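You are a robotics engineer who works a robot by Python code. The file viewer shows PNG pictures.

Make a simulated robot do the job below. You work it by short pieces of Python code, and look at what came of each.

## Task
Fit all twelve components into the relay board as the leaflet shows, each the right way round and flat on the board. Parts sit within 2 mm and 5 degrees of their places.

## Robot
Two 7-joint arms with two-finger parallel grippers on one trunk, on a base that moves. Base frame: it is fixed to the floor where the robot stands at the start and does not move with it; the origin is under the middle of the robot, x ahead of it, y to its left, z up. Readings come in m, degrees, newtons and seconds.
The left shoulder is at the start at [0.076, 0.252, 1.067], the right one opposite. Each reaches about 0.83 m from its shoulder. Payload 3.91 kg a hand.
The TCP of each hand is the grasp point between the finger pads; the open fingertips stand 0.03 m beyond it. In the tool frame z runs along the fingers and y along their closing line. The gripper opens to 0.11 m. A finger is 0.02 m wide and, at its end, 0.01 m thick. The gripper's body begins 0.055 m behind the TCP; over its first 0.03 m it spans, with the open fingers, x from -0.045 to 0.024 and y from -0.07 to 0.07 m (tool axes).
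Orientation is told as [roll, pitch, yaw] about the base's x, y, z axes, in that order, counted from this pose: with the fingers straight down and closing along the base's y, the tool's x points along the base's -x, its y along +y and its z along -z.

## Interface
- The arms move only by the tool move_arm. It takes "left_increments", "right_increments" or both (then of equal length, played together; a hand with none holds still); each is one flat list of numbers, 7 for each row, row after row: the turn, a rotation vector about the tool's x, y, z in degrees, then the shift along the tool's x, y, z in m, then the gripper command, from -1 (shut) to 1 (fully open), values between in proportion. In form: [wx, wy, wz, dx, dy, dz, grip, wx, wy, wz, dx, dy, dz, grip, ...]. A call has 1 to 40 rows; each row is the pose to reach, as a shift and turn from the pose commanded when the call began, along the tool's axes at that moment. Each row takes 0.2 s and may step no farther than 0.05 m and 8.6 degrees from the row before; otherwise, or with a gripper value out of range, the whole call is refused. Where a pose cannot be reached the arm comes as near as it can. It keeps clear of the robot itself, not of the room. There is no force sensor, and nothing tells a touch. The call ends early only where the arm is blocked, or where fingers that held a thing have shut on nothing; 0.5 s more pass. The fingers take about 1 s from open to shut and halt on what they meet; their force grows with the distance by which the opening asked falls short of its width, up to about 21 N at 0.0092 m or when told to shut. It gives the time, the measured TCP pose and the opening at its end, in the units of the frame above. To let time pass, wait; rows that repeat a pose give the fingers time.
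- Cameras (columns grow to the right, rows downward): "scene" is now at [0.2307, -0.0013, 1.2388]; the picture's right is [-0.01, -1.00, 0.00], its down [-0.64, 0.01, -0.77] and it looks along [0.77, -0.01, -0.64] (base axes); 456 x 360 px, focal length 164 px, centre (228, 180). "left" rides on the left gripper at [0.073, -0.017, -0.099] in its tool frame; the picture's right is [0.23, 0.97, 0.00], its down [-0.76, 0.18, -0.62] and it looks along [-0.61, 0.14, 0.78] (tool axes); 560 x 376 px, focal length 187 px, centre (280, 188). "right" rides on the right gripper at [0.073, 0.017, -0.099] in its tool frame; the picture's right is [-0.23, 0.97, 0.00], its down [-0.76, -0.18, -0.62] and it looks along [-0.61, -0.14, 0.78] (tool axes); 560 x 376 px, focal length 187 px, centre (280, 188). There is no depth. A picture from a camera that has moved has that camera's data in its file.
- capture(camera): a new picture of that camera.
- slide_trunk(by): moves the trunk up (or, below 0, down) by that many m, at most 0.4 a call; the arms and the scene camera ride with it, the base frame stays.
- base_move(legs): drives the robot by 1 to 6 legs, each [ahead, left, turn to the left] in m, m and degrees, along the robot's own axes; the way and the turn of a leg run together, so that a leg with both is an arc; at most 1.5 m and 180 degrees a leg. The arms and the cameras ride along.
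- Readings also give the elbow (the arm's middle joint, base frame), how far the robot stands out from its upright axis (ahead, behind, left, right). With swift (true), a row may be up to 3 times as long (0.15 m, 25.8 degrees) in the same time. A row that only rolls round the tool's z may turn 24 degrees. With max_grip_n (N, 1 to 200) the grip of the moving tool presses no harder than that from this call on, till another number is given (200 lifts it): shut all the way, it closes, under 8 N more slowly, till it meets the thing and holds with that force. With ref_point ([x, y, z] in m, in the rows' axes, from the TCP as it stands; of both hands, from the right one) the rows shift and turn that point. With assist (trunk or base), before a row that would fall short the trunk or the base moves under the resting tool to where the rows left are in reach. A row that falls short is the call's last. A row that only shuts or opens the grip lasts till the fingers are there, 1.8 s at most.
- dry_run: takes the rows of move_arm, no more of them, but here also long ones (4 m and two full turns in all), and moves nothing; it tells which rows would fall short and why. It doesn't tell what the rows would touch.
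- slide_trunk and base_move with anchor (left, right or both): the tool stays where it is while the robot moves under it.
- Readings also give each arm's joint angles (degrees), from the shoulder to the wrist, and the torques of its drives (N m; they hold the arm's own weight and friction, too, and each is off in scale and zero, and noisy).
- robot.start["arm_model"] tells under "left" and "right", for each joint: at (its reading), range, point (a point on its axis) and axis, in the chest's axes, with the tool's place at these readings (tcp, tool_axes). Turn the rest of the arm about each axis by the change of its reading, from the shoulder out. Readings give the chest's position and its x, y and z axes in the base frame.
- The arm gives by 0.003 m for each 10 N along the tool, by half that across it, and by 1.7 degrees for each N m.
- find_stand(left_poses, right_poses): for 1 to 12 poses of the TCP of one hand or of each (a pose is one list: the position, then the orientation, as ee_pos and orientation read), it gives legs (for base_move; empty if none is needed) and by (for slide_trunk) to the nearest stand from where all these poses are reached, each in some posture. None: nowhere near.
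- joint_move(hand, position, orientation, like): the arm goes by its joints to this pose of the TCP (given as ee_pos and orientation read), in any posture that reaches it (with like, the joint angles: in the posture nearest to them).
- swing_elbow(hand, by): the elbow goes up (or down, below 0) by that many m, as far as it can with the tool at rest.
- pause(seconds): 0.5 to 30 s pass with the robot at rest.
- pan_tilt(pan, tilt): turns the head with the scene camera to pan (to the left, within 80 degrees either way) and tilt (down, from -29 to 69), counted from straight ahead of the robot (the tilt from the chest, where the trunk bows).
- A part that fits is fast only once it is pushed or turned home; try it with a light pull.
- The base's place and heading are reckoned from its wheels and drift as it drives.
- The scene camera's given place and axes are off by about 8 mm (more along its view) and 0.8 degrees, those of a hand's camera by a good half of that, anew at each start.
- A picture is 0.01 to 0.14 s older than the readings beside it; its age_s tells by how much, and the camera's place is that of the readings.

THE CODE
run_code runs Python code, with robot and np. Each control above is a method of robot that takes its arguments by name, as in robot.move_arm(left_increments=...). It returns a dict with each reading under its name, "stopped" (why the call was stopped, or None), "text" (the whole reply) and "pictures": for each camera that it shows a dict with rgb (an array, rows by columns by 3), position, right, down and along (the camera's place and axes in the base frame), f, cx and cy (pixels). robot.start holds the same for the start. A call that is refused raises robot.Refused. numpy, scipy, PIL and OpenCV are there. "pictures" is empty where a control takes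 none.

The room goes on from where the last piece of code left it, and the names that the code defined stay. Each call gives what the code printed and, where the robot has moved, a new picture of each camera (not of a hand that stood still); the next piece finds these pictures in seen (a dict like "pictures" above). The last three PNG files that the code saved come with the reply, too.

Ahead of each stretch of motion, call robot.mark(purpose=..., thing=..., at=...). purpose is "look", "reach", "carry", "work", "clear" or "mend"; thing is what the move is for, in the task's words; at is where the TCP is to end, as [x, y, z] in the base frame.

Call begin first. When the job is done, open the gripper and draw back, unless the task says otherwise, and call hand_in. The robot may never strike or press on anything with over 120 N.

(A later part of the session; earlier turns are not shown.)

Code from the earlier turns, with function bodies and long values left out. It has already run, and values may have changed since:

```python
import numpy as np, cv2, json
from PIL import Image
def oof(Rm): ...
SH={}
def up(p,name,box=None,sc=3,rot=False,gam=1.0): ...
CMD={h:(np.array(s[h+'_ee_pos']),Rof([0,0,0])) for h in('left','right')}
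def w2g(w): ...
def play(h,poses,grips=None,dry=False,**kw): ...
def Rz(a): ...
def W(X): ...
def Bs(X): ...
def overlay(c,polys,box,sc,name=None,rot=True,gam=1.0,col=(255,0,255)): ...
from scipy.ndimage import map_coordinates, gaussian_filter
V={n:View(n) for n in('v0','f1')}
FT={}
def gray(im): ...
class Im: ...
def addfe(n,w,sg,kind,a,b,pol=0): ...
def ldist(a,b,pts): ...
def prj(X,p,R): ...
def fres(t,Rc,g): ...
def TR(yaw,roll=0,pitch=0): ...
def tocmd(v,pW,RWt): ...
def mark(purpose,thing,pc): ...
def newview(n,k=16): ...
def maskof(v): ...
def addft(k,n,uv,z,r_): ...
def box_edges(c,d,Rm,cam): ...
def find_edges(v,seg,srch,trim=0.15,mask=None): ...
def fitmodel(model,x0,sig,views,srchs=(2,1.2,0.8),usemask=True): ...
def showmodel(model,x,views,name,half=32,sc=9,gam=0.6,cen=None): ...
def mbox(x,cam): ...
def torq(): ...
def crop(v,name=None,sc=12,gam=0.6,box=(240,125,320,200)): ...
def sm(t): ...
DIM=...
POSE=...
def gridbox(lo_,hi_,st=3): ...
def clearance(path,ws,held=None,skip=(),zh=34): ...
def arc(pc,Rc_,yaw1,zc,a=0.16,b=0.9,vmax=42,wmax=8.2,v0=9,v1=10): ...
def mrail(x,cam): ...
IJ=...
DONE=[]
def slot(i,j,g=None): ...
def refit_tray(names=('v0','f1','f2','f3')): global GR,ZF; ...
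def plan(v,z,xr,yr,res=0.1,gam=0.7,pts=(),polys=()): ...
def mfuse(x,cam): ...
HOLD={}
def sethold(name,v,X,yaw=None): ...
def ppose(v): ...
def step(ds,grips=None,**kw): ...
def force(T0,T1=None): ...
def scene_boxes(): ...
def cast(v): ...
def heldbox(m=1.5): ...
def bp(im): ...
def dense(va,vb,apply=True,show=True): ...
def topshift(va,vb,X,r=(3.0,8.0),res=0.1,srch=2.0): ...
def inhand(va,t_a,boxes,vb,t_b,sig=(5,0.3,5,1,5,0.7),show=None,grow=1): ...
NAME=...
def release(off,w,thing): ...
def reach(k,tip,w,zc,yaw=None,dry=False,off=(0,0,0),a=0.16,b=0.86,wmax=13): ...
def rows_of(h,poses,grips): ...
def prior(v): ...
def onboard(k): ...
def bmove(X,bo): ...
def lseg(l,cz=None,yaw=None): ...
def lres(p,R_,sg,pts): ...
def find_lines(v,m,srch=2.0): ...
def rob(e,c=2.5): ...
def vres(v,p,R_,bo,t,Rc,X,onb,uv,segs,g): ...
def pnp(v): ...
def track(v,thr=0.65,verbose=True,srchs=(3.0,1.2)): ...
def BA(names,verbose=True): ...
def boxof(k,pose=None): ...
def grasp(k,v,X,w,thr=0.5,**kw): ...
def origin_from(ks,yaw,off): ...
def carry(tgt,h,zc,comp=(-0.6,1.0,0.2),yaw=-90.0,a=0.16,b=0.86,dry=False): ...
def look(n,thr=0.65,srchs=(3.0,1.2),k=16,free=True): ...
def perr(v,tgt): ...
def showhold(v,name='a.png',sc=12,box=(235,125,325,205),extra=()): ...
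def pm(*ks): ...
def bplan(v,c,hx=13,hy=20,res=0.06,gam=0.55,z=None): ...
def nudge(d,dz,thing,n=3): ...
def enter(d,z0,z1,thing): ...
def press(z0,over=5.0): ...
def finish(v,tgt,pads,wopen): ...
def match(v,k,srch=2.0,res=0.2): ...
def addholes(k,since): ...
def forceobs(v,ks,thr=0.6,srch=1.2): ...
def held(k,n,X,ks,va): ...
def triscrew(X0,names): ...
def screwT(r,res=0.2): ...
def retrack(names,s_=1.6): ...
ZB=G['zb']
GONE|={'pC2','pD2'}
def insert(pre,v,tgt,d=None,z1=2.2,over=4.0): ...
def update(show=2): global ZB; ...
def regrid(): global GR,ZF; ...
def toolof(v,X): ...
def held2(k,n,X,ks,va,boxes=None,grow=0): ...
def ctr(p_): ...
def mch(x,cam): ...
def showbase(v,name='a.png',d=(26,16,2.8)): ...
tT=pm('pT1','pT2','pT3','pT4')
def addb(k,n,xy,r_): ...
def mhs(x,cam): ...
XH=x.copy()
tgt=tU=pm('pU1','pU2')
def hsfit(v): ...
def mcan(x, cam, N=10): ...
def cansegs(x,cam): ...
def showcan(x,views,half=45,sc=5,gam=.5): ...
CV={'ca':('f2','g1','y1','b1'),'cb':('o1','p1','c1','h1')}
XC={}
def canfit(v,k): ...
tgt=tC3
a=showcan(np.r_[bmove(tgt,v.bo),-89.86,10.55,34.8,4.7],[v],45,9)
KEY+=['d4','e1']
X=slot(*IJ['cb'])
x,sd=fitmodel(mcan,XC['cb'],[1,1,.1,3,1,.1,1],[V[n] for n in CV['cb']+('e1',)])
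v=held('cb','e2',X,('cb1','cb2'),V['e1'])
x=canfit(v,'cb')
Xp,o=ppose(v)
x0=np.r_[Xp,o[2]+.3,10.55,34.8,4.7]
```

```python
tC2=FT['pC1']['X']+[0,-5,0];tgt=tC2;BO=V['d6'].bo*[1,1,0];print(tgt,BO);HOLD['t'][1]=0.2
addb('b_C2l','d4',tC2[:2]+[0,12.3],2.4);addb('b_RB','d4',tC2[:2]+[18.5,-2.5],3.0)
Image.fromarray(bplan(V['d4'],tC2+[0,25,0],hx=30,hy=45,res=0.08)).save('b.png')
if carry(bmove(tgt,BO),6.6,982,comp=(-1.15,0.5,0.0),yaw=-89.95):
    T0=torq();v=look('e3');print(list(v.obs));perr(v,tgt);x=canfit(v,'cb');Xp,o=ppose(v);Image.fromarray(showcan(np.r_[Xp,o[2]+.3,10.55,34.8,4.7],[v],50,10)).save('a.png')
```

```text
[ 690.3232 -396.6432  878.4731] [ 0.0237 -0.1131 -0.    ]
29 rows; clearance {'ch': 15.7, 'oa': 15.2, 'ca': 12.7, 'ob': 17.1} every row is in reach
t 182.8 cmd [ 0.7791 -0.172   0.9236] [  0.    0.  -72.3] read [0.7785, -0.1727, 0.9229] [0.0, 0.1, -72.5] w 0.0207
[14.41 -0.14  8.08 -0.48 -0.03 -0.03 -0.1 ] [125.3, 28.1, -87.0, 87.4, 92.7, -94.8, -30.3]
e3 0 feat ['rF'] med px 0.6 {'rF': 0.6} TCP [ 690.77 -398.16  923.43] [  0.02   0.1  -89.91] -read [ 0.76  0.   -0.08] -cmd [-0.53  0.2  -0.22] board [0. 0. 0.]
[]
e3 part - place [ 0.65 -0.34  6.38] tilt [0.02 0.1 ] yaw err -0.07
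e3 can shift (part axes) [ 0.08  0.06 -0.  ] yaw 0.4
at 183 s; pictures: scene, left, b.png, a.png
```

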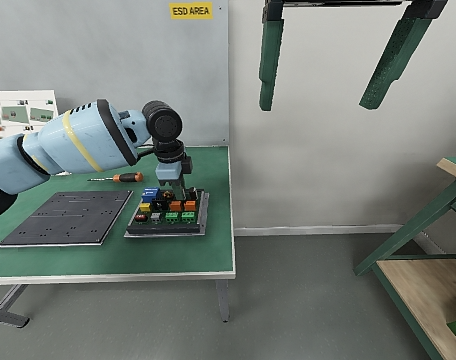

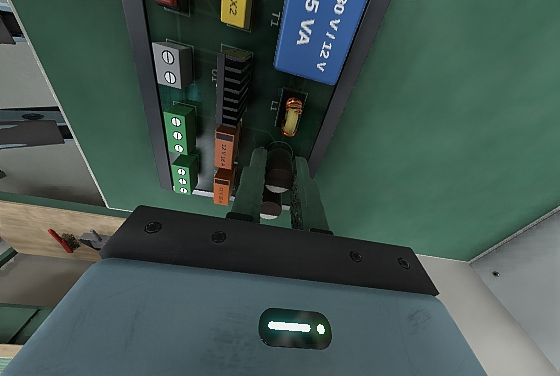

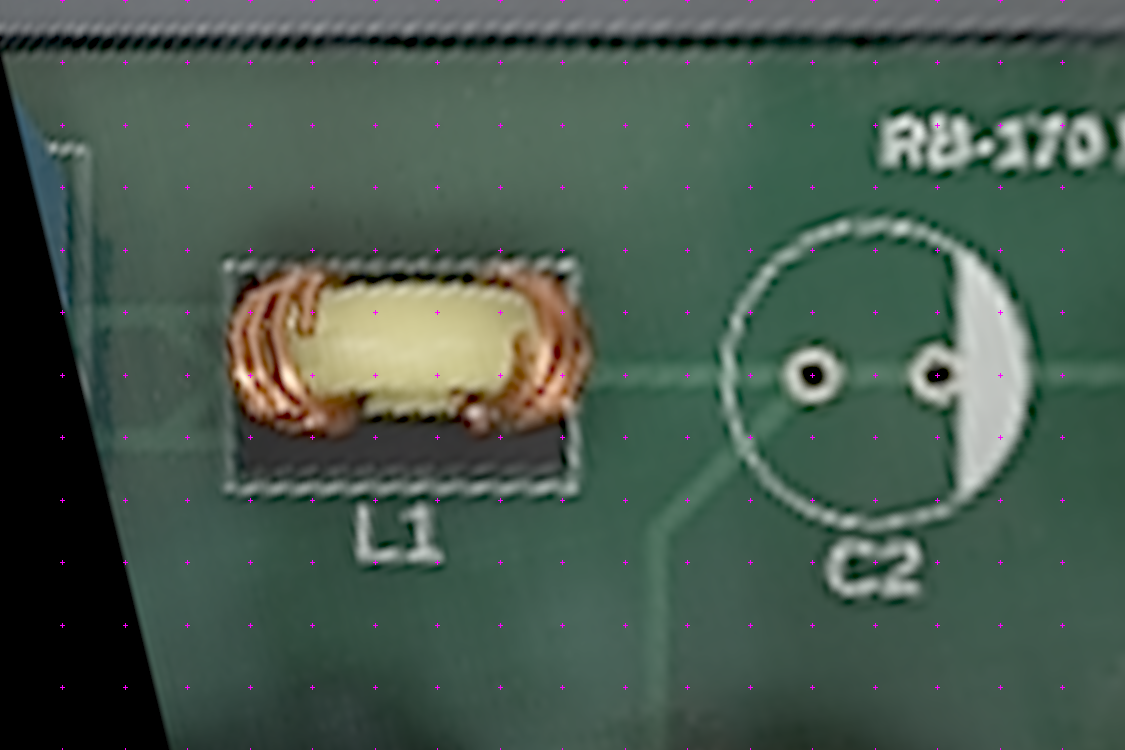

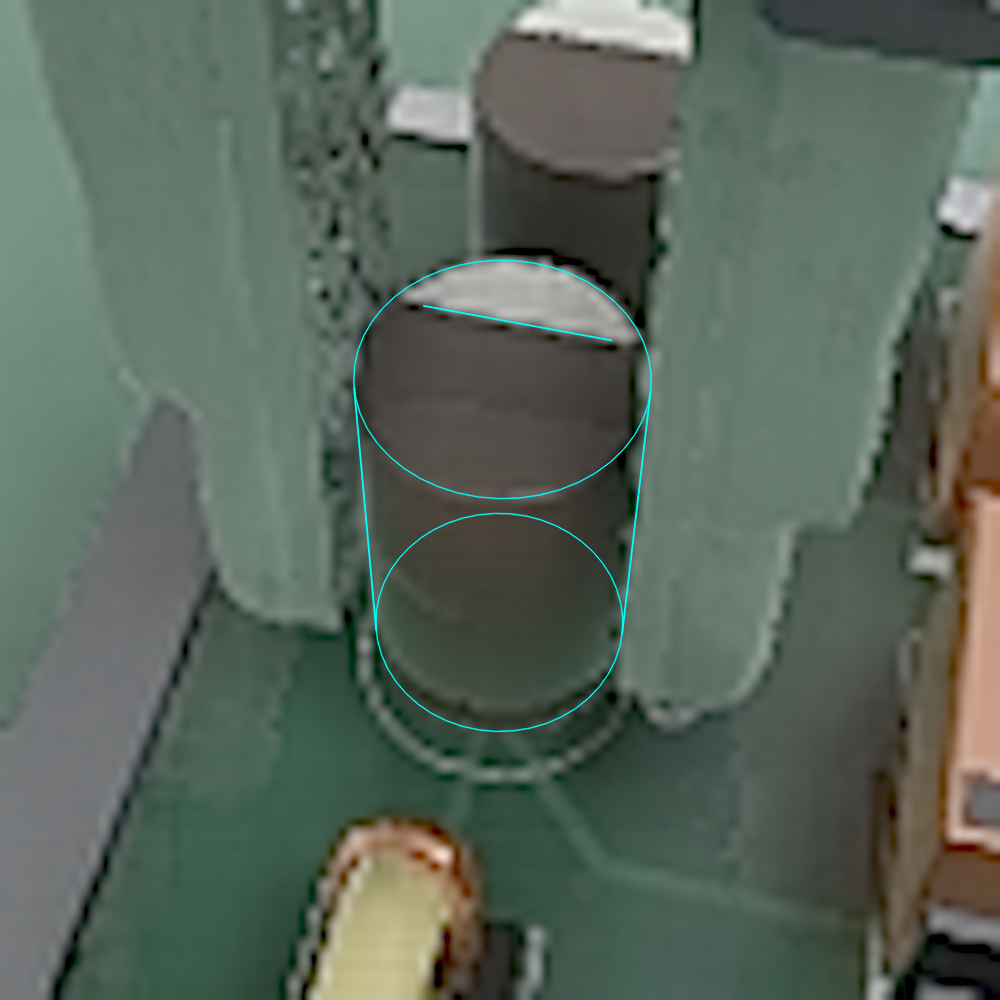

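```python
c=tC2[:2]
addb('b_L1','d4',c+[-12.7,38],3.0);addb('b_Lfl','d4',c+[-10,52.5],2.0);addb('b_bend','d4',c+[-12,17],2.6)
addb('b_C2lf','d4',c+[-6.5,11],2.4);addb('b_C2lb','d4',c+[7,10.6],2.2)
addb('b_U1','b6',tU[:2]+[-13.3,0],2.8);addb('b_T1','h3',tT[:2]+[-21.5,0],2.8)
KS=['b_L1','b_Lfl','b_bend','b_C2lf','b_C2l','b_U1','b_T1','b_Ufl','b_Ubl']
def refit(v,ks=KS,thr=0.75):
    for sr in(2.0,1.0):
        for k in ks: v.obs.pop(k,None)
        if sr==1.0: forceobs(v,ks,thr,sr)
        else:
            for k in ks:
                o=match(v,k,sr)
                if o and o[1]>thr: v.obs[k]=o[0]
        find_lines(v,maskof(v),1.3);e=pnp(v)
    print({k:round(float(x),2) for k,x in e.items()},'TCP-cmd',(v.tcp()[0]-v.cp).round(2),v.bo.round(2))
v=V['e3'];refit(v);e,o=perr(v,tgt)
Image.fromarray(np.vstack([bplan(V[n],tC2+[-10,35,0],hx=24,hy=55,res=0.09) for n in('d4','e3')])).save('b.png')
```

```text
e3 b_L1 (0.96, array([-0.03, -0.11]))
e3 b_Lfl (0.76, array([-0.08,  0.09]))
e3 b_bend (0.84, array([-0.13,  0.  ]))
e3 b_C2lf (0.93, array([0.16, 0.01]))
e3 b_C2l (0.95, array([ 0.13, -0.16]))
e3 b_U1 (0.75, array([-0.21, -0.03]))
e3 b_T1 (0.91, array([-0.08,  0.05]))
e3 b_Ufl (0.95, array([0.02, 0.07]))
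e3 b_Ubl (0.66, array([-0.09,  0.06]))
{'b_L1': 0.22, 'b_Lfl': 0.11, 'b_bend': 0.17, 'b_C2lf': 0.22, 'b_C2l': 0.33, 'b_T1': 0.13, 'b_Ufl': 0.13} TCP-cmd [-1.13  0.41 -0.81] [-0.14 -0.17  0.01]
e3 part - place [0.17 0.01 5.79] tilt [-0.01  0.07] yaw err -0.13
at 183 s; pictures: b.png
```

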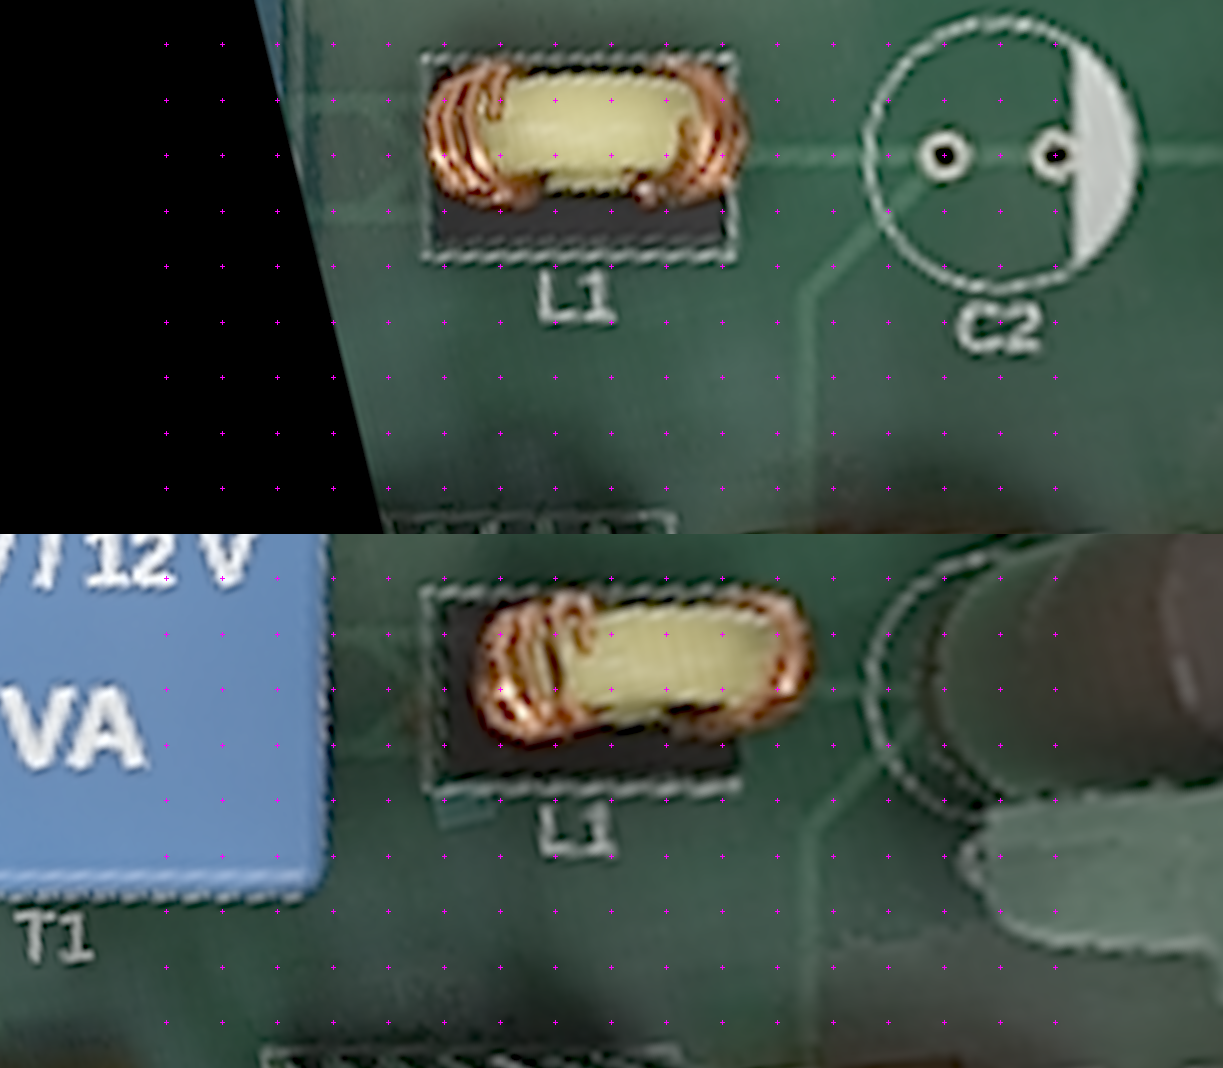

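```python
KS=['b_L1','b_Lfl','b_bend','b_U1','b_T1','b_Ufl','b_Ubl'];GONE.update(['b_C2lf','b_C2l','b_C2lb','b_RB','b_txt','b_C2m','b_C2t','b_C2b','b_C2f','pC1'])
enter([0,0],e[2],1.6,NAME['cb']);v=look('e_in',free=False);refit(v,KS);e,o=perr(v,tgt);print('force',force(T0))
if e[2]<3.0:
    press(e[2]-0.5,4.0);v=look('e_home',free=False);refit(v,KS);e,o=perr(v,tgt);print('force',force(T0))
Xp,o=ppose(v);Image.fromarray(showcan(np.r_[Xp,o[2]+.3,10.55,34.8,4.7],[v],50,10)).save('a.png')
```

```text
t 183.9 cmd [ 0.7791 -0.172   0.9195] [  0.    0.  -72.3] read [0.7785, -0.1706, 0.9203] [0.0, 0.1, -72.5] w 0.0207
torque [14.21 -0.74  7.92 -0.77 -0.1  -0.1  -0.1 ]
e_in 4 feat ['rF'] med px 0.1 {} TCP [ 690.4  -397.44  920.07] [ -0.01   0.05 -89.91] -read [ 0.1   0.   -0.21] -cmd [-0.89  0.92  0.62] board [ 0.02 -0.    0.03]
e_in b_L1 (0.97, array([-0.01, -0.04]))
e_in b_Lfl (0.85, array([-0.04, -0.08]))
e_in b_bend (0.85, array([0.03, 0.02]))
e_in b_U1 (0.73, array([-0.11,  0.  ]))
e_in b_T1 (0.9, array([-0.06,  0.02]))
e_in b_Ufl (0.95, array([0.09, 0.04]))
e_in b_Ubl (0.7, array([-0.04,  0.15]))
{'b_L1': 0.06, 'b_Lfl': 0.13, 'b_bend': 0.04, 'b_T1': 0.12, 'b_Ufl': 0.16, 'rF': 0.2} TCP-cmd [-0.84  0.91  0.7 ] [ 0.07  0.01 -0.02]
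e_in part - place [0.27 0.34 3.11] tilt [-0.01  0.06] yaw err -0.04
force [ 1.  -1.  -0.8]
at 184 s; pictures: scene, a.png
```

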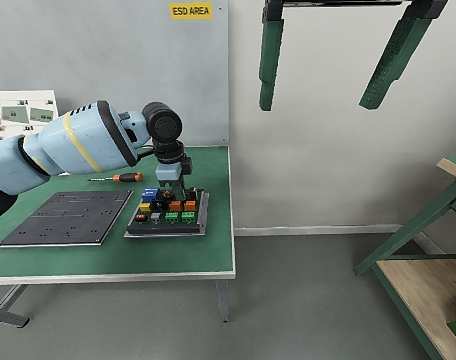

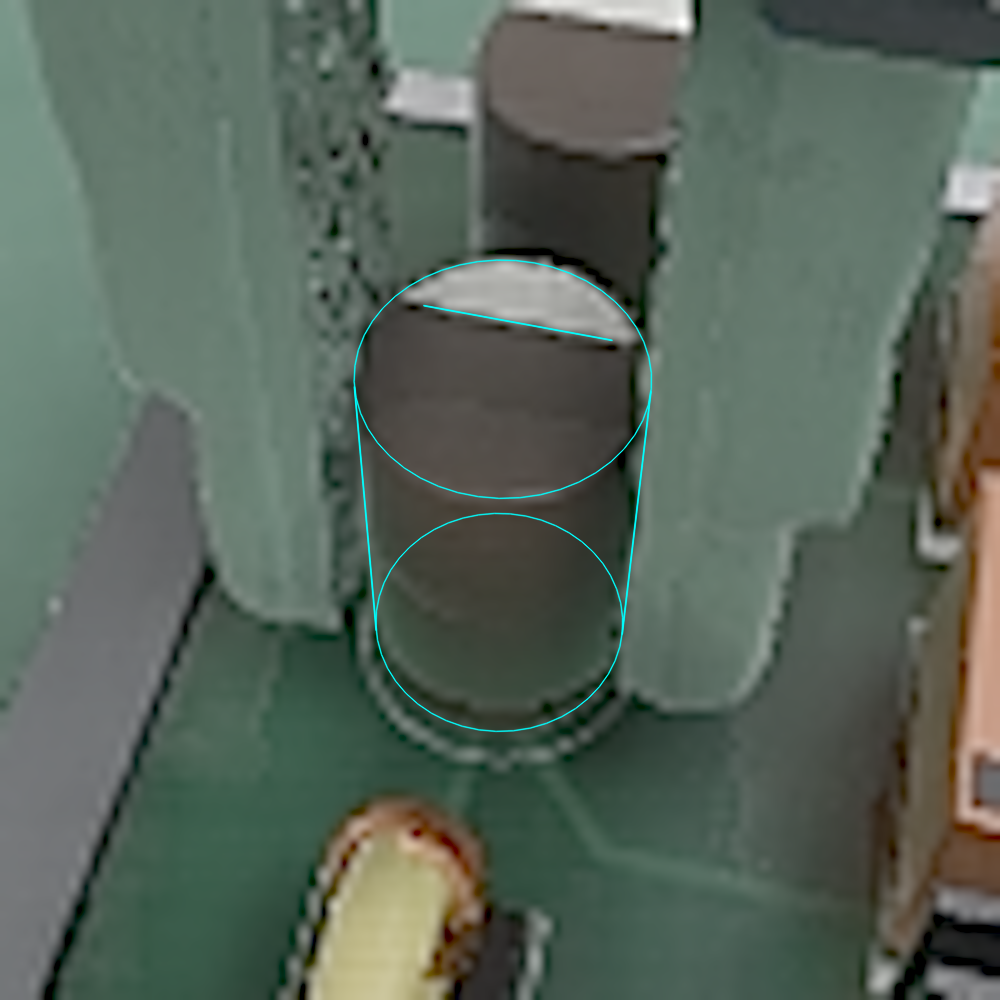

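```python
press(e[2]-0.8,4.0);v=look('e_home',free=False);refit(v,KS);e,o=perr(v,tgt);print('force',force(T0))
Image.fromarray(showcan(np.r_[bmove(tgt,v.bo),-89.86,10.55,34.8,4.7],[v],50,10)).save('a.png')
```

```text
t 184.5 cmd [ 0.7791 -0.172   0.9131] [  0.    0.  -72.3] read [0.7776, -0.1724, 0.9171] [0.1, 0.0, -72.5] w 0.0207
torque [12.01 -1.41  6.24 -0.96 -0.14 -0.03 -0.13]
e_home 4 feat ['rF'] med px 0.07 {} TCP [ 690.12 -397.74  917.15] [  0.12   0.04 -89.91] -read [ 0.59  0.02 -0.31] -cmd [-1.18  0.62  4.01] board [-0.06 -0.01  0.02]
e_home b_L1 (0.96, array([-0.04, -0.06]))
e_home b_Lfl (0.86, array([ 0.09, -0.02]))
e_home b_bend (0.83, array([-0.06, -0.04]))
e_home b_U1 (0.68, array([-0.11, -0.04]))
e_home b_T1 (0.9, array([-0.1 , -0.03]))
e_home b_Ufl (0.94, array([0.07, 0.04]))
e_home b_Ubl (0.55, array([-0.25,  0.03]))
{'b_L1': 0.07, 'b_Lfl': 0.15, 'b_bend': 0.06, 'b_T1': 0.17, 'b_Ufl': 0.15, 'rF': 0.21} TCP-cmd [-1.16  0.61  4.04] [-0.04 -0.01 -0.04]
e_home part - place [0.16 0.05 0.14] tilt [0.12 0.04] yaw err -0.03
force [ 2.1 -2.2 -6. ]
at 185 s; pictures: scene, a.png
```

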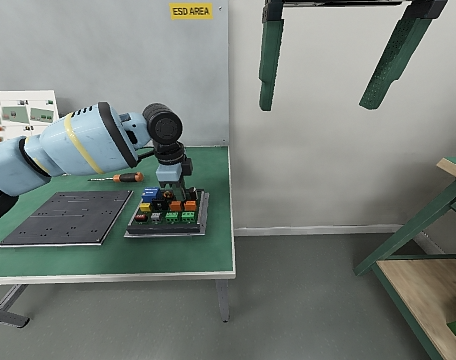

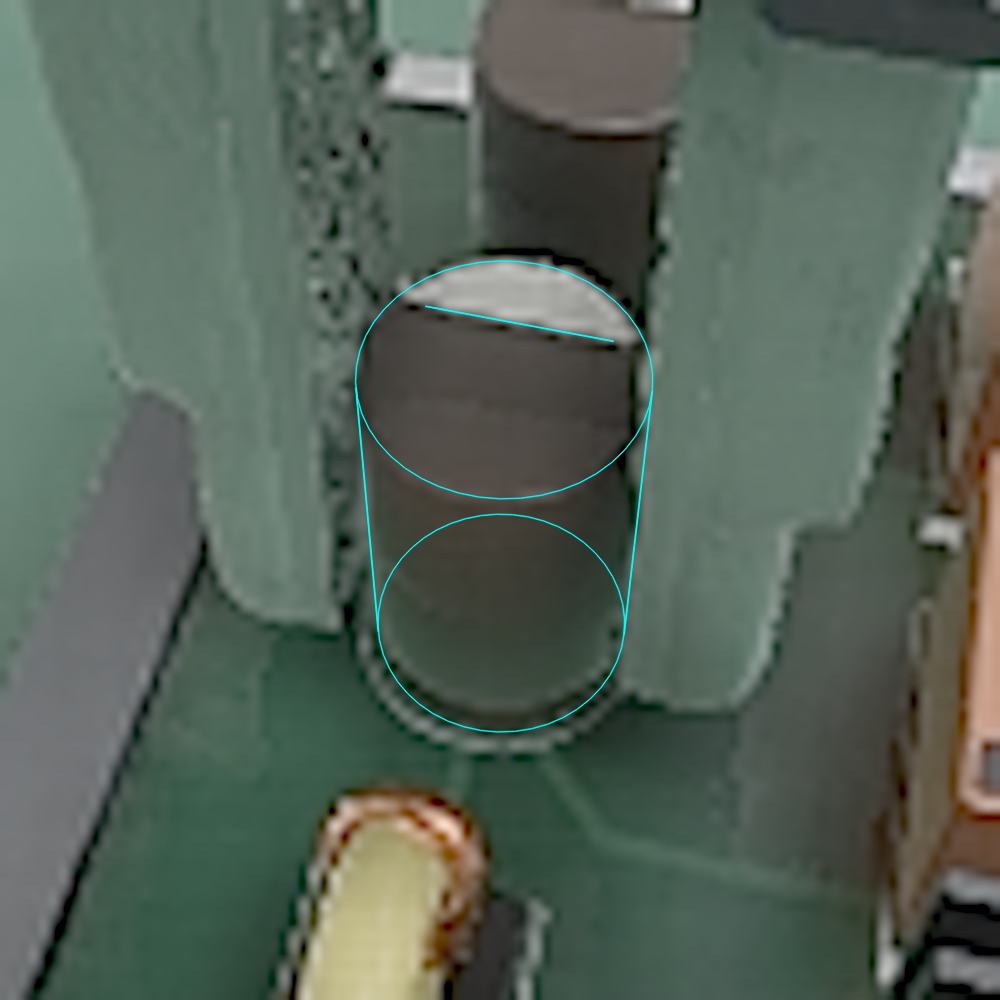

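```python
finish(V['e_home'],tgt,('pC1',),31);v=look('e6');refit(v,KS)
def allsegs(v):
    S_=[]
    for k in DONE:
        c=bmove(np.r_[POSE[k][0][:2],ZB],v.bo);d=np.array(DIM[k],float)
        if ((c-v.p)@v.R)[2]<30: continue
        if k in('ca','cb'): S_+=cansegs(np.r_[c,-89.86,10.55,34.8,4.7],v.p)[1:];continue
        if k=='hs': c=c+[2.99,0,0];d=XH[4:7]
        if k=='ch': d=np.array([26,16,3.])
        S_+=[s_ for s_,vis in box_edges(c+[0,0,d[2]/2],d,Rz(-89.86),v.p) if vis]
    return S_
overlay(v.cam(),allsegs(v),(135,0,385,225),6,'a.png',gam=.7,col=(0,255,255))
overlay(V['h6'].cam(),allsegs(V['h6']),(190,30,420,230),6,'b.png',gam=.7,col=(0,255,255));print(DONE,len(DONE))
```

```text
t 185.2 cmd [ 0.7791 -0.172   0.9172] [  0.    0.  -72.3] read [0.7776, -0.1723, 0.9171] [0.0, 0.0, -72.3] w 0.0309
torque [14.4  -1.35  8.   -0.8   0.   -0.07 -0.1 ]
e6 4 feat ['rF'] med px 0.15 {} TCP [ 690.22 -397.65  917.07] [  0.06   0.04 -89.83] -read [ 0.67  0.04 -0.33] -cmd [-1.08  0.71 -0.12] board [-0.01 -0.03  0.13]
e6 b_L1 (0.96, array([-0.13, -0.12]))
e6 b_Lfl (0.85, array([0.08, 0.01]))
e6 b_bend (0.86, array([ 0.21, -0.17]))
e6 b_U1 (0.62, array([-0.14, -0.05]))
e6 b_T1 (0.9, array([-0.11, -0.05]))
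e6 b_Ufl (0.93, array([0.01, 0.06]))
e6 b_Ubl (0.66, array([-0.3 ,  0.05]))
{'b_L1': 0.21, 'b_Lfl': 0.13, 'b_bend': 0.28, 'b_T1': 0.21, 'b_Ufl': 0.17, 'rF': 0.18} TCP-cmd [-1.09  0.69 -0.15] [-0.   -0.02  0.09]
['fuse', 'gy', 'ga', 'gb', 'ye', 'oa', 'ob', 'ch', 'bl', 'hs', 'ca', 'cb'] 12
at 185 s; pictures: scene, left, a.png, b.png
```

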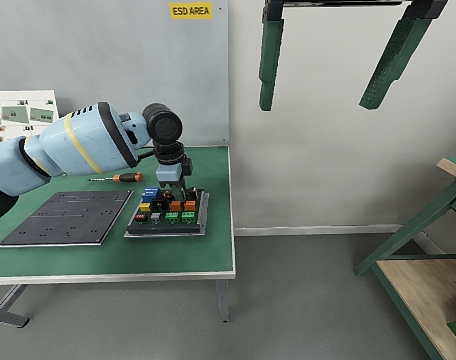

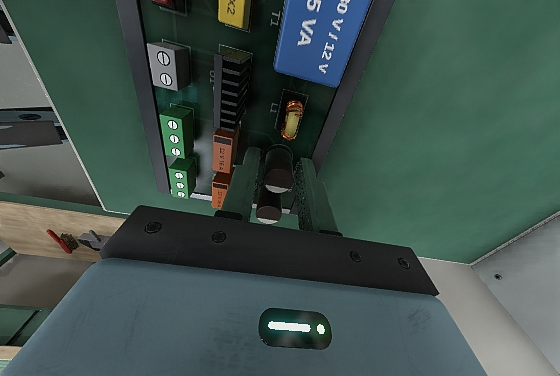

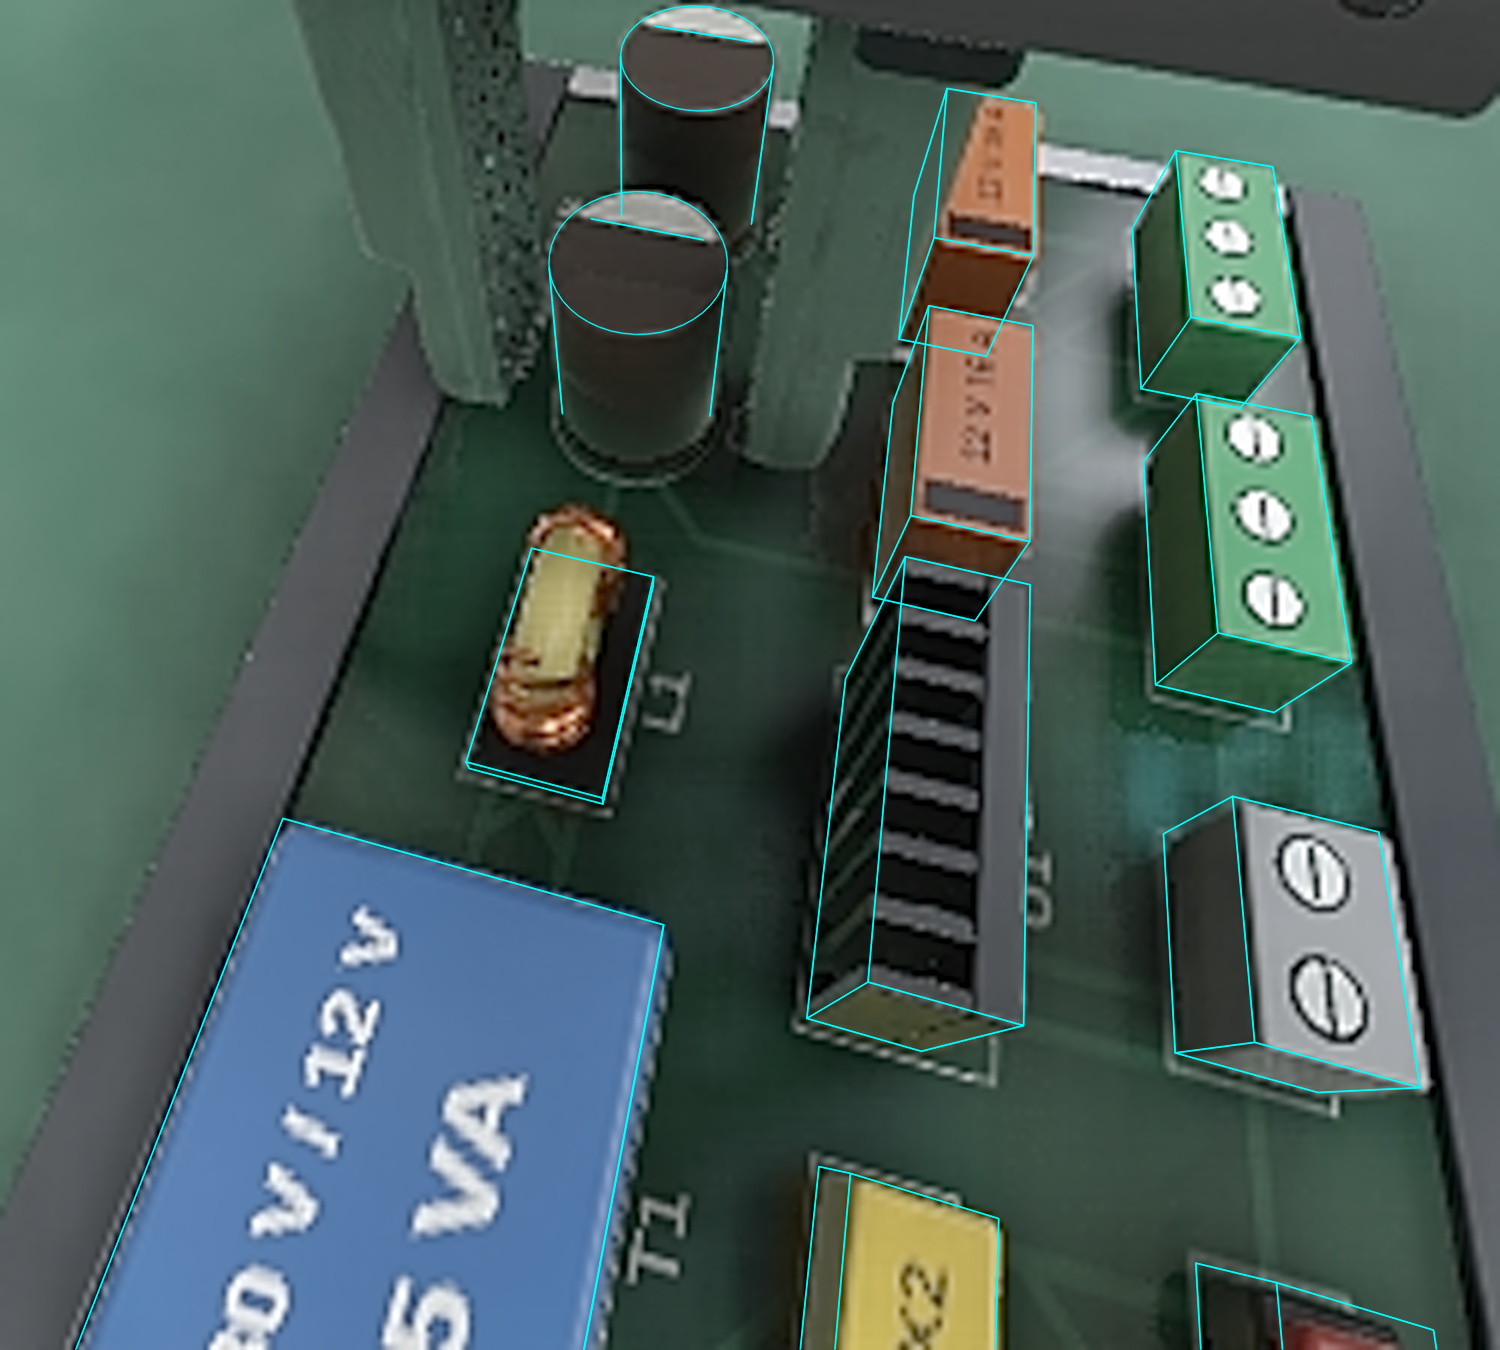

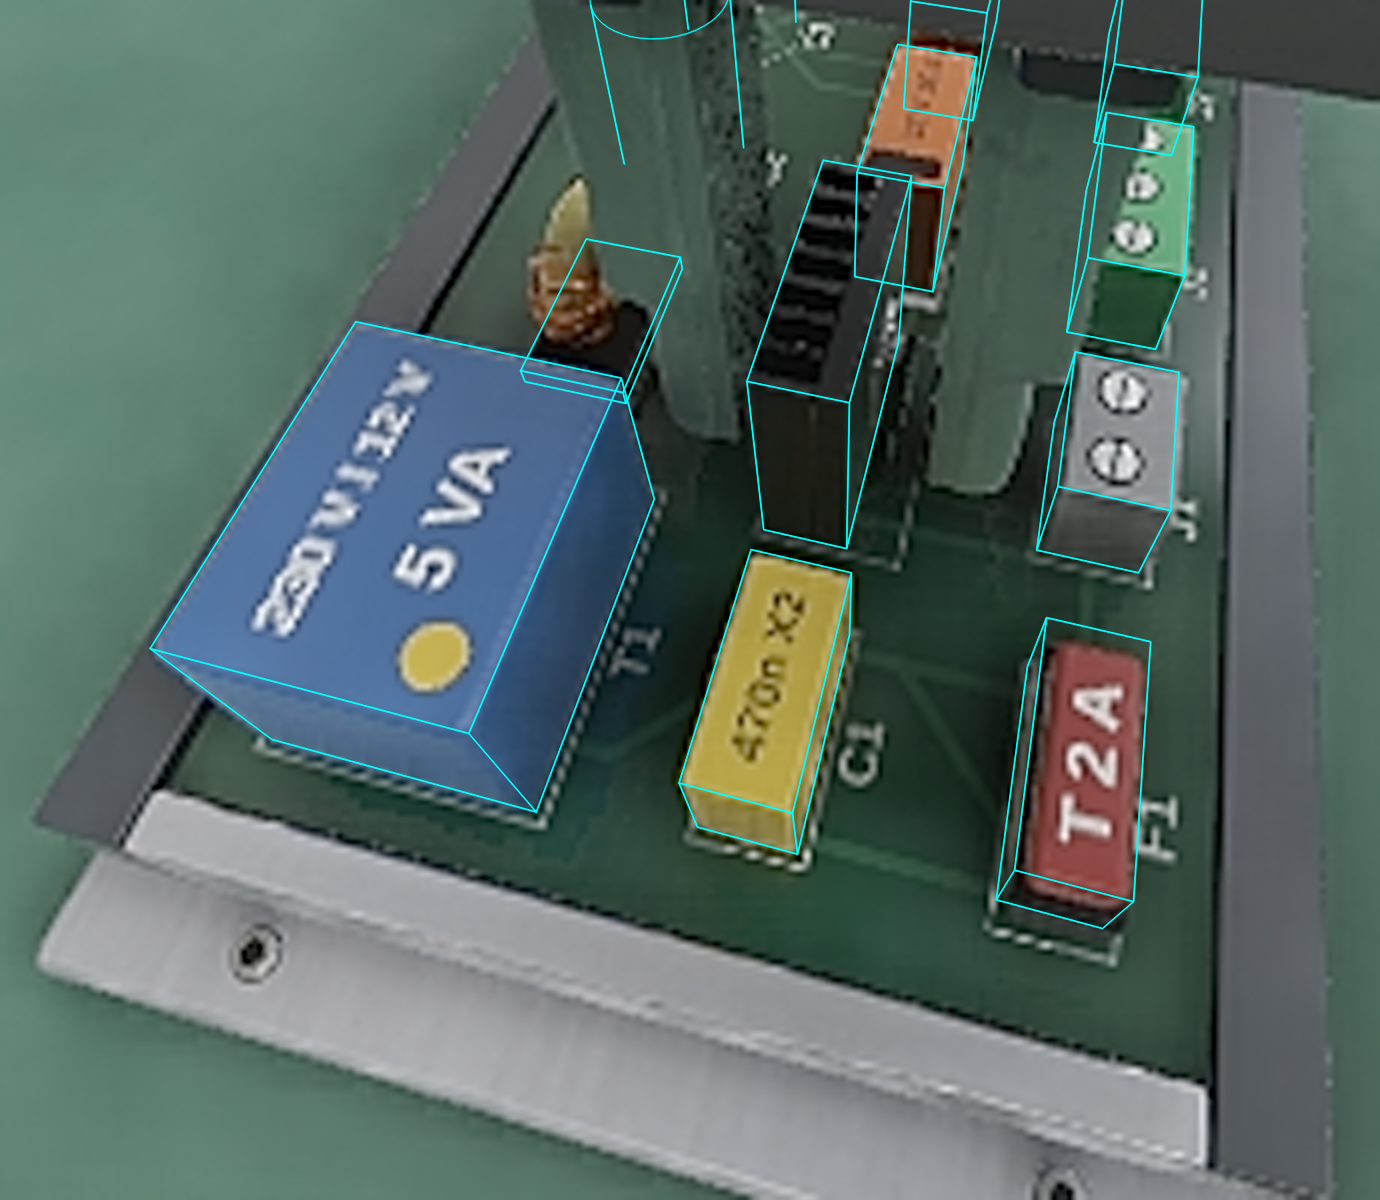

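```python
p0=W(CMD['left'][0])*1000;Rc=CMD['left'][1];p1=np.array([655.,-345,1060]);n=9;path=[];ws=[]
for i in range(1,n+1):
    u=i/n;s=0.5-0.5*np.cos(np.pi*u);z=p0[2]+(p1[2]-p0[2])*s;h=float(sm(np.array((z-p0[2]-42)/(p1[2]-p0[2]-42))))
    p=np.r_[p0[:2]+(p1-p0)[:2]*h,z];path.append((Bs(p/1000),Rc));ws.append(31 if z-p0[2]<65 else 110);print(p.round(1),ws[-1])
cl=clearance(path,ws);tx=play('left',path,dry=True)['text'];print(cl,tx)
if tx=='every row is in reach' and min(cl.values())>2.5:
    mark('clear','relay board',path[-1][0]);r=play('left',path,[min(1.0,w2g(x/1000)) for x in ws]);print(r.get('stopped'))
    v=look('z1');overlay(v.cam(),[],(195,30,365,200),7,'a.png',gam=.7)
```

```text
[ 691.3 -398.4  921.5] 31
[ 691.3 -398.4  933.9] 31
[ 691.3 -398.4  952.9] 31
[ 688.5 -394.3  976.2] 31
[ 677.7 -378.4 1001. ] 110
[ 665.4 -360.3 1024.3] 110
[ 657.7 -348.9 1043.3] 110
[ 655.2 -345.3 1055.7] 110
[ 655. -345. 1060.] 110
{'ch': 17.8, 'oa': 7.8, 'cb': 3.7, 'ca': 14.1, 'ob': 11.3} every row is in reach
t 187.4 cmd [ 0.7284 -0.1321  1.06  ] [  0.    0.  -72.3] read [0.7285, -0.1318, 1.0604] [-0.2, 0.0, -72.3] w 0.1098
None
z1 7 feat ['rF', 'sL'] med px 0.14 {} TCP [ 654.08 -343.64 1060.6 ] [ -0.25  -0.   -89.89] -read [-0.38  0.6  -0.41] -cmd [-0.92  1.36  0.6 ] board [-0.17 -0.23  0.17]
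at 187 s; pictures: scene, left, a.png
```

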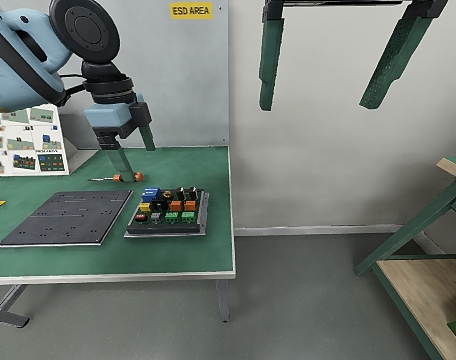

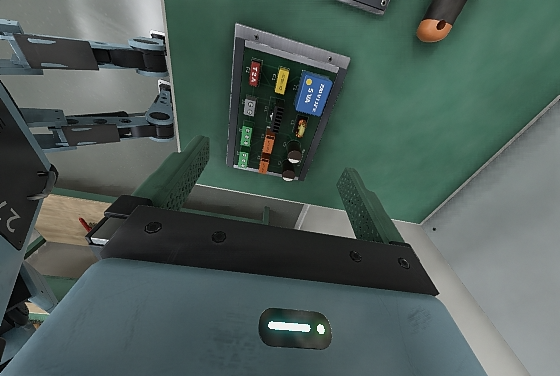

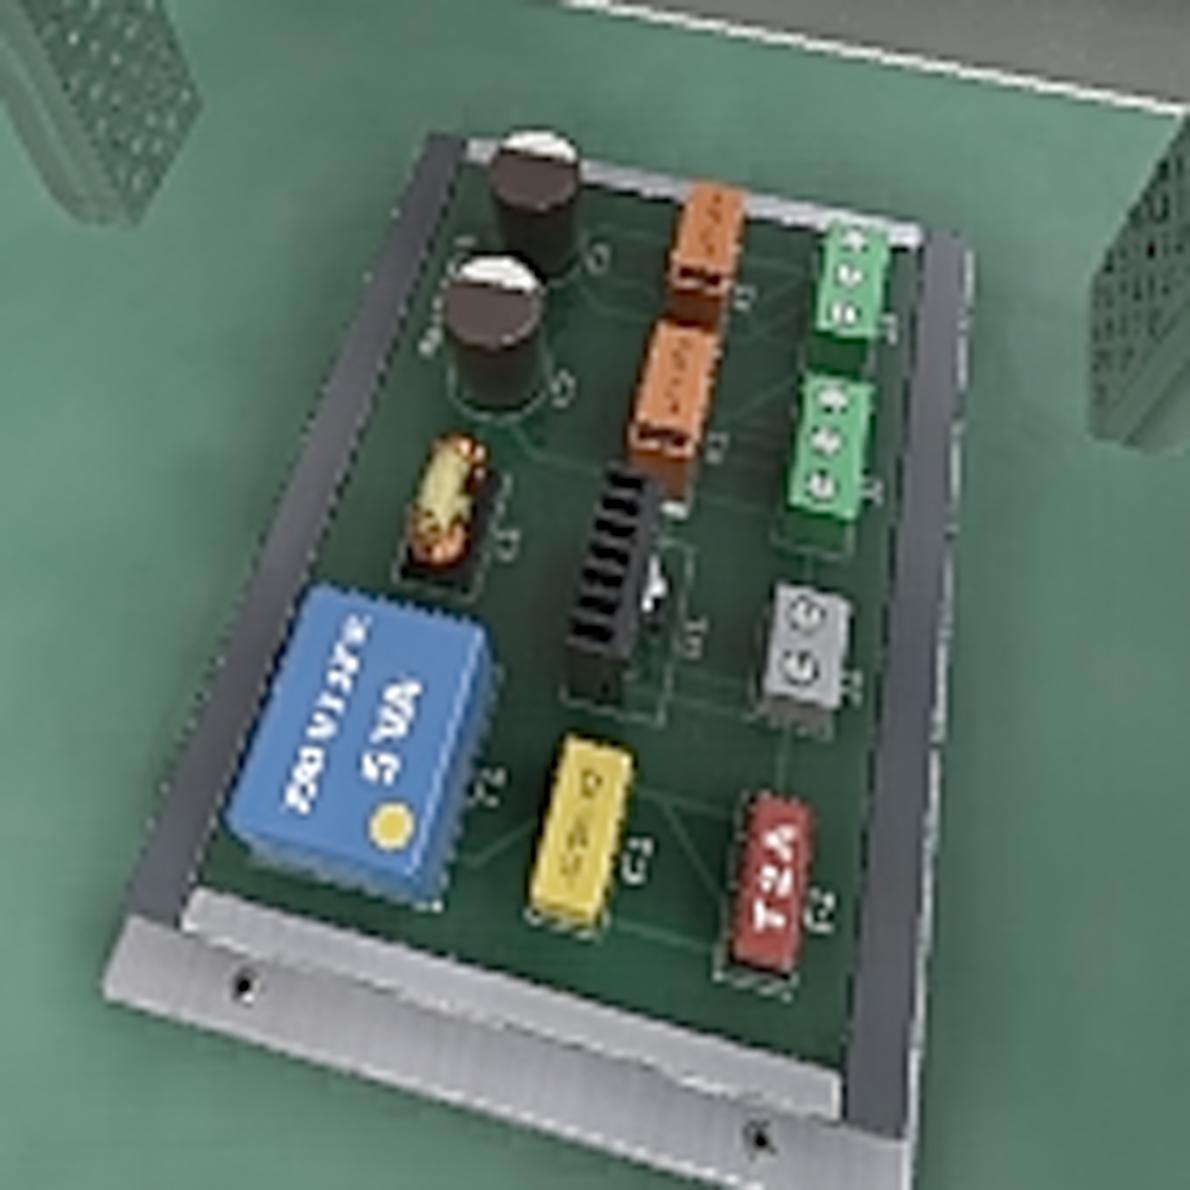

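```python
print(list(SH.keys()));print({k:(list(SH[k].keys())) for k in list(SH)[:4]})
POSE['fuse']=(pm('pF1','pF2'),-90);print(POSE['fuse'])
sc=robot.capture(camera='scene')['pictures']['scene']
a=up(sc,None,(118,175,218,245),9,False,.75)
Image.fromarray(a).save('a.png')
ims=[]
for n in('h3','h6','t3','z1'):
    v=V[n];c=bmove(np.r_[POSE['fuse'][0][:2],ZB],v.bo);u=np.clip(v.pr(c+[0,0,8]).round().astype(int),36,[524,340])
    segs=[s_ for s_,vis in box_edges(c+[0,0,0.01],np.array([26.5,11.8,.02]),Rz(-89.86),v.p)]
    ims.append(overlay(v.cam(),segs,(u[0]-24,u[1]-36,u[0]+24,u[1]+36),9,gam=.55,col=(0,255,255)))
Image.fromarray(np.hstack(ims)).save('b.png')
print(FT['fuse'],slot(*IJ['fuse']))
```

```text
['scene0', 'left0', 'right0', 'leaf1', 'scene1', 'right1', 'leaf2', 'scene2', 'pre', 'scene_pre', 'v0', 's0', 'r0', 'f1', 's_f1', 'r_f1', 'f2', 's_f2', 'f3', 'f4', 's_f4', 'f5', 'f6', 'f7', 'f8', 'f9', 'f10', 'f11', 'f12', 'f13', 'f14', 'f15', 'f16', 'f17', 'f18', 'f19', 'f20', 'f21', 'f22', 's_f22', 'g1', 's_g1', 'g2', 'g3', 'g4', 'g5', 'g6', 'g7', 'g8', 'g9', 'g10', 'a1', 's_a1', 'a2', 'a3', 'a4', 'a5', 'a6', 'b1', 's_b1', 'b2', 'b3', 'b_in', 'b_home', 'b6', 'y1', 's_y1', 'y2', 'y3', 'y_in', 'y_home', 'y6', 'o1', 's_o1', 'o2', 'o3', 'o_in', 'o_home', 'o6', 'p1', 's_p1', 'p2', 'p3', 'p_in', 'p_home', 'p6', 'c1', 's_c1', 'c2', 'c3', 'c_in', 'c_home', 'c6', 't1', 's_t1', 't2', 't3', 't_in', 't_in2', 't_home', 't6', 'h1', 'h2', 'h3', 'h_in', 'h_in2', 'h_home', 'h6', 'd1', 'd2', 'd3', 'd4', 'd_in', 'd_in2', 'd_home', 'd6', 'e1', 'e2', 'e3', 'e_in', 'e_home', 'e6', 'z1']
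{'scene0': ['position', 'right', 'down', 'along', 'f', 'cx', 'cy', 'age_s', 'rgb', 'st', 'cam', 'cmd'], 'left0': ['position', 'right', 'down', 'along', 'f', 'cx', 'cy', 'age_s', 'rgb', 'st', 'cam', 'cmd'], 'right0': ['position', 'right', 'down', 'along', 'f', 'cx', 'cy', 'age_s', 'rgb', 'st', 'cam', 'cmd'], 'leaf1': ['position', 'right', 'down', 'along', 'f', 'cx', 'cy', 'age_s', 'rgb', 'st', 'cam', 'cmd']}
(array([ 613.045 , -306.8276,  878.4651]), -90)
{'X': array([ 655.1481, -119.7873,  878.3859]), 'r': 4.4, 'ref': 'f2', 'uv': array([278.25, 170.75])} [ 655.4186 -119.7641  861.0257]
at 187 s; pictures: a.png, b.png
```

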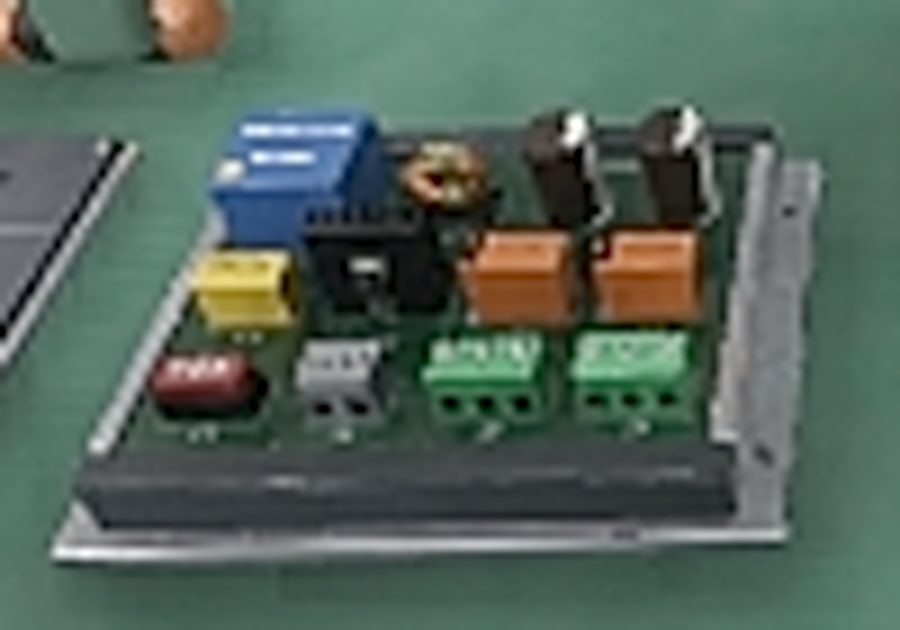

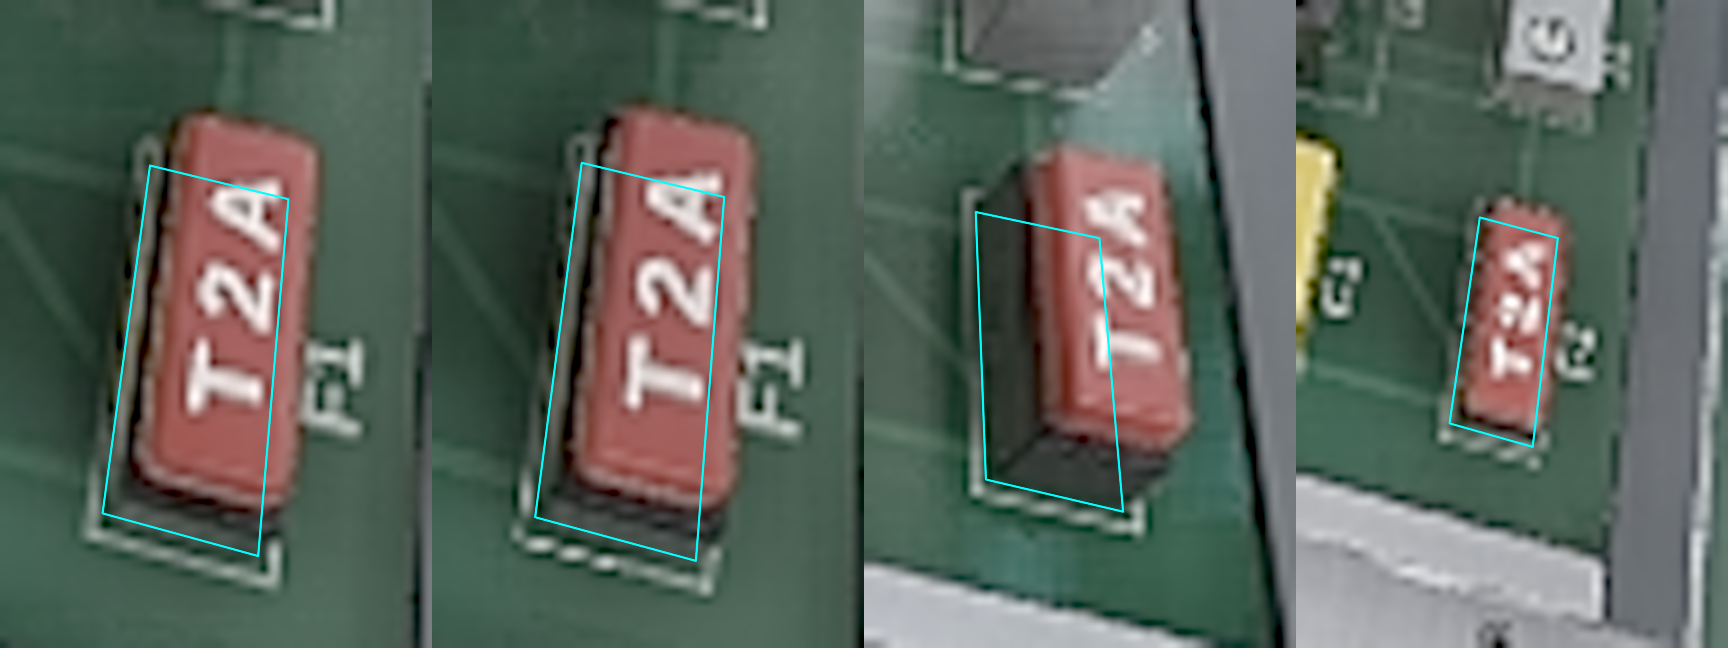

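```python
f=FT['fuse'];off=f['X']-slot(*IJ['fuse']);g=np.arange(-8,8.01,.25);a,b=np.meshgrid(g,g[16:-16],indexing='ij');L=np.stack([a,b,0*a],-1)
nz=lambda x:(x-x.mean())/x.std()
ref=nz(gaussian_filter(gray(V['f2'].samp(V['f2'].pr(f['X']+L))).astype(float),2))
def res(x):
    o=[]
    for n in('h3','h6','t3','t6','y3','z1'):
        v=V[n];P_=bmove(POSE['fuse'][0]+x[:3]+(L+off)@Rz(-90+x[3]).T,v.bo);o.append((nz(gaussian_filter(gray(v.samp(v.pr(P_))).astype(float),2))-ref).ravel())
    return np.concatenate(o)
from scipy.optimize import minimize
o=minimize(lambda x:(res(x)**2).mean(),np.zeros(4),method='Nelder-Mead',options=dict(initial_simplex=np.vstack([np.zeros(4),np.eye(4)*.5]),xatol=.01));print('fuse off ideal',o.x.round(2),round(o.fun,3))
for n,fn in(('leaf1','a.png'),('leaf2','b.png')): up(SH[n],fn,None,3,True,.9)
```

```text
fuse off ideal [ 0.02 -0.06  0.42  0.31] 0.112
at 187 s; pictures: a.png, b.png
```

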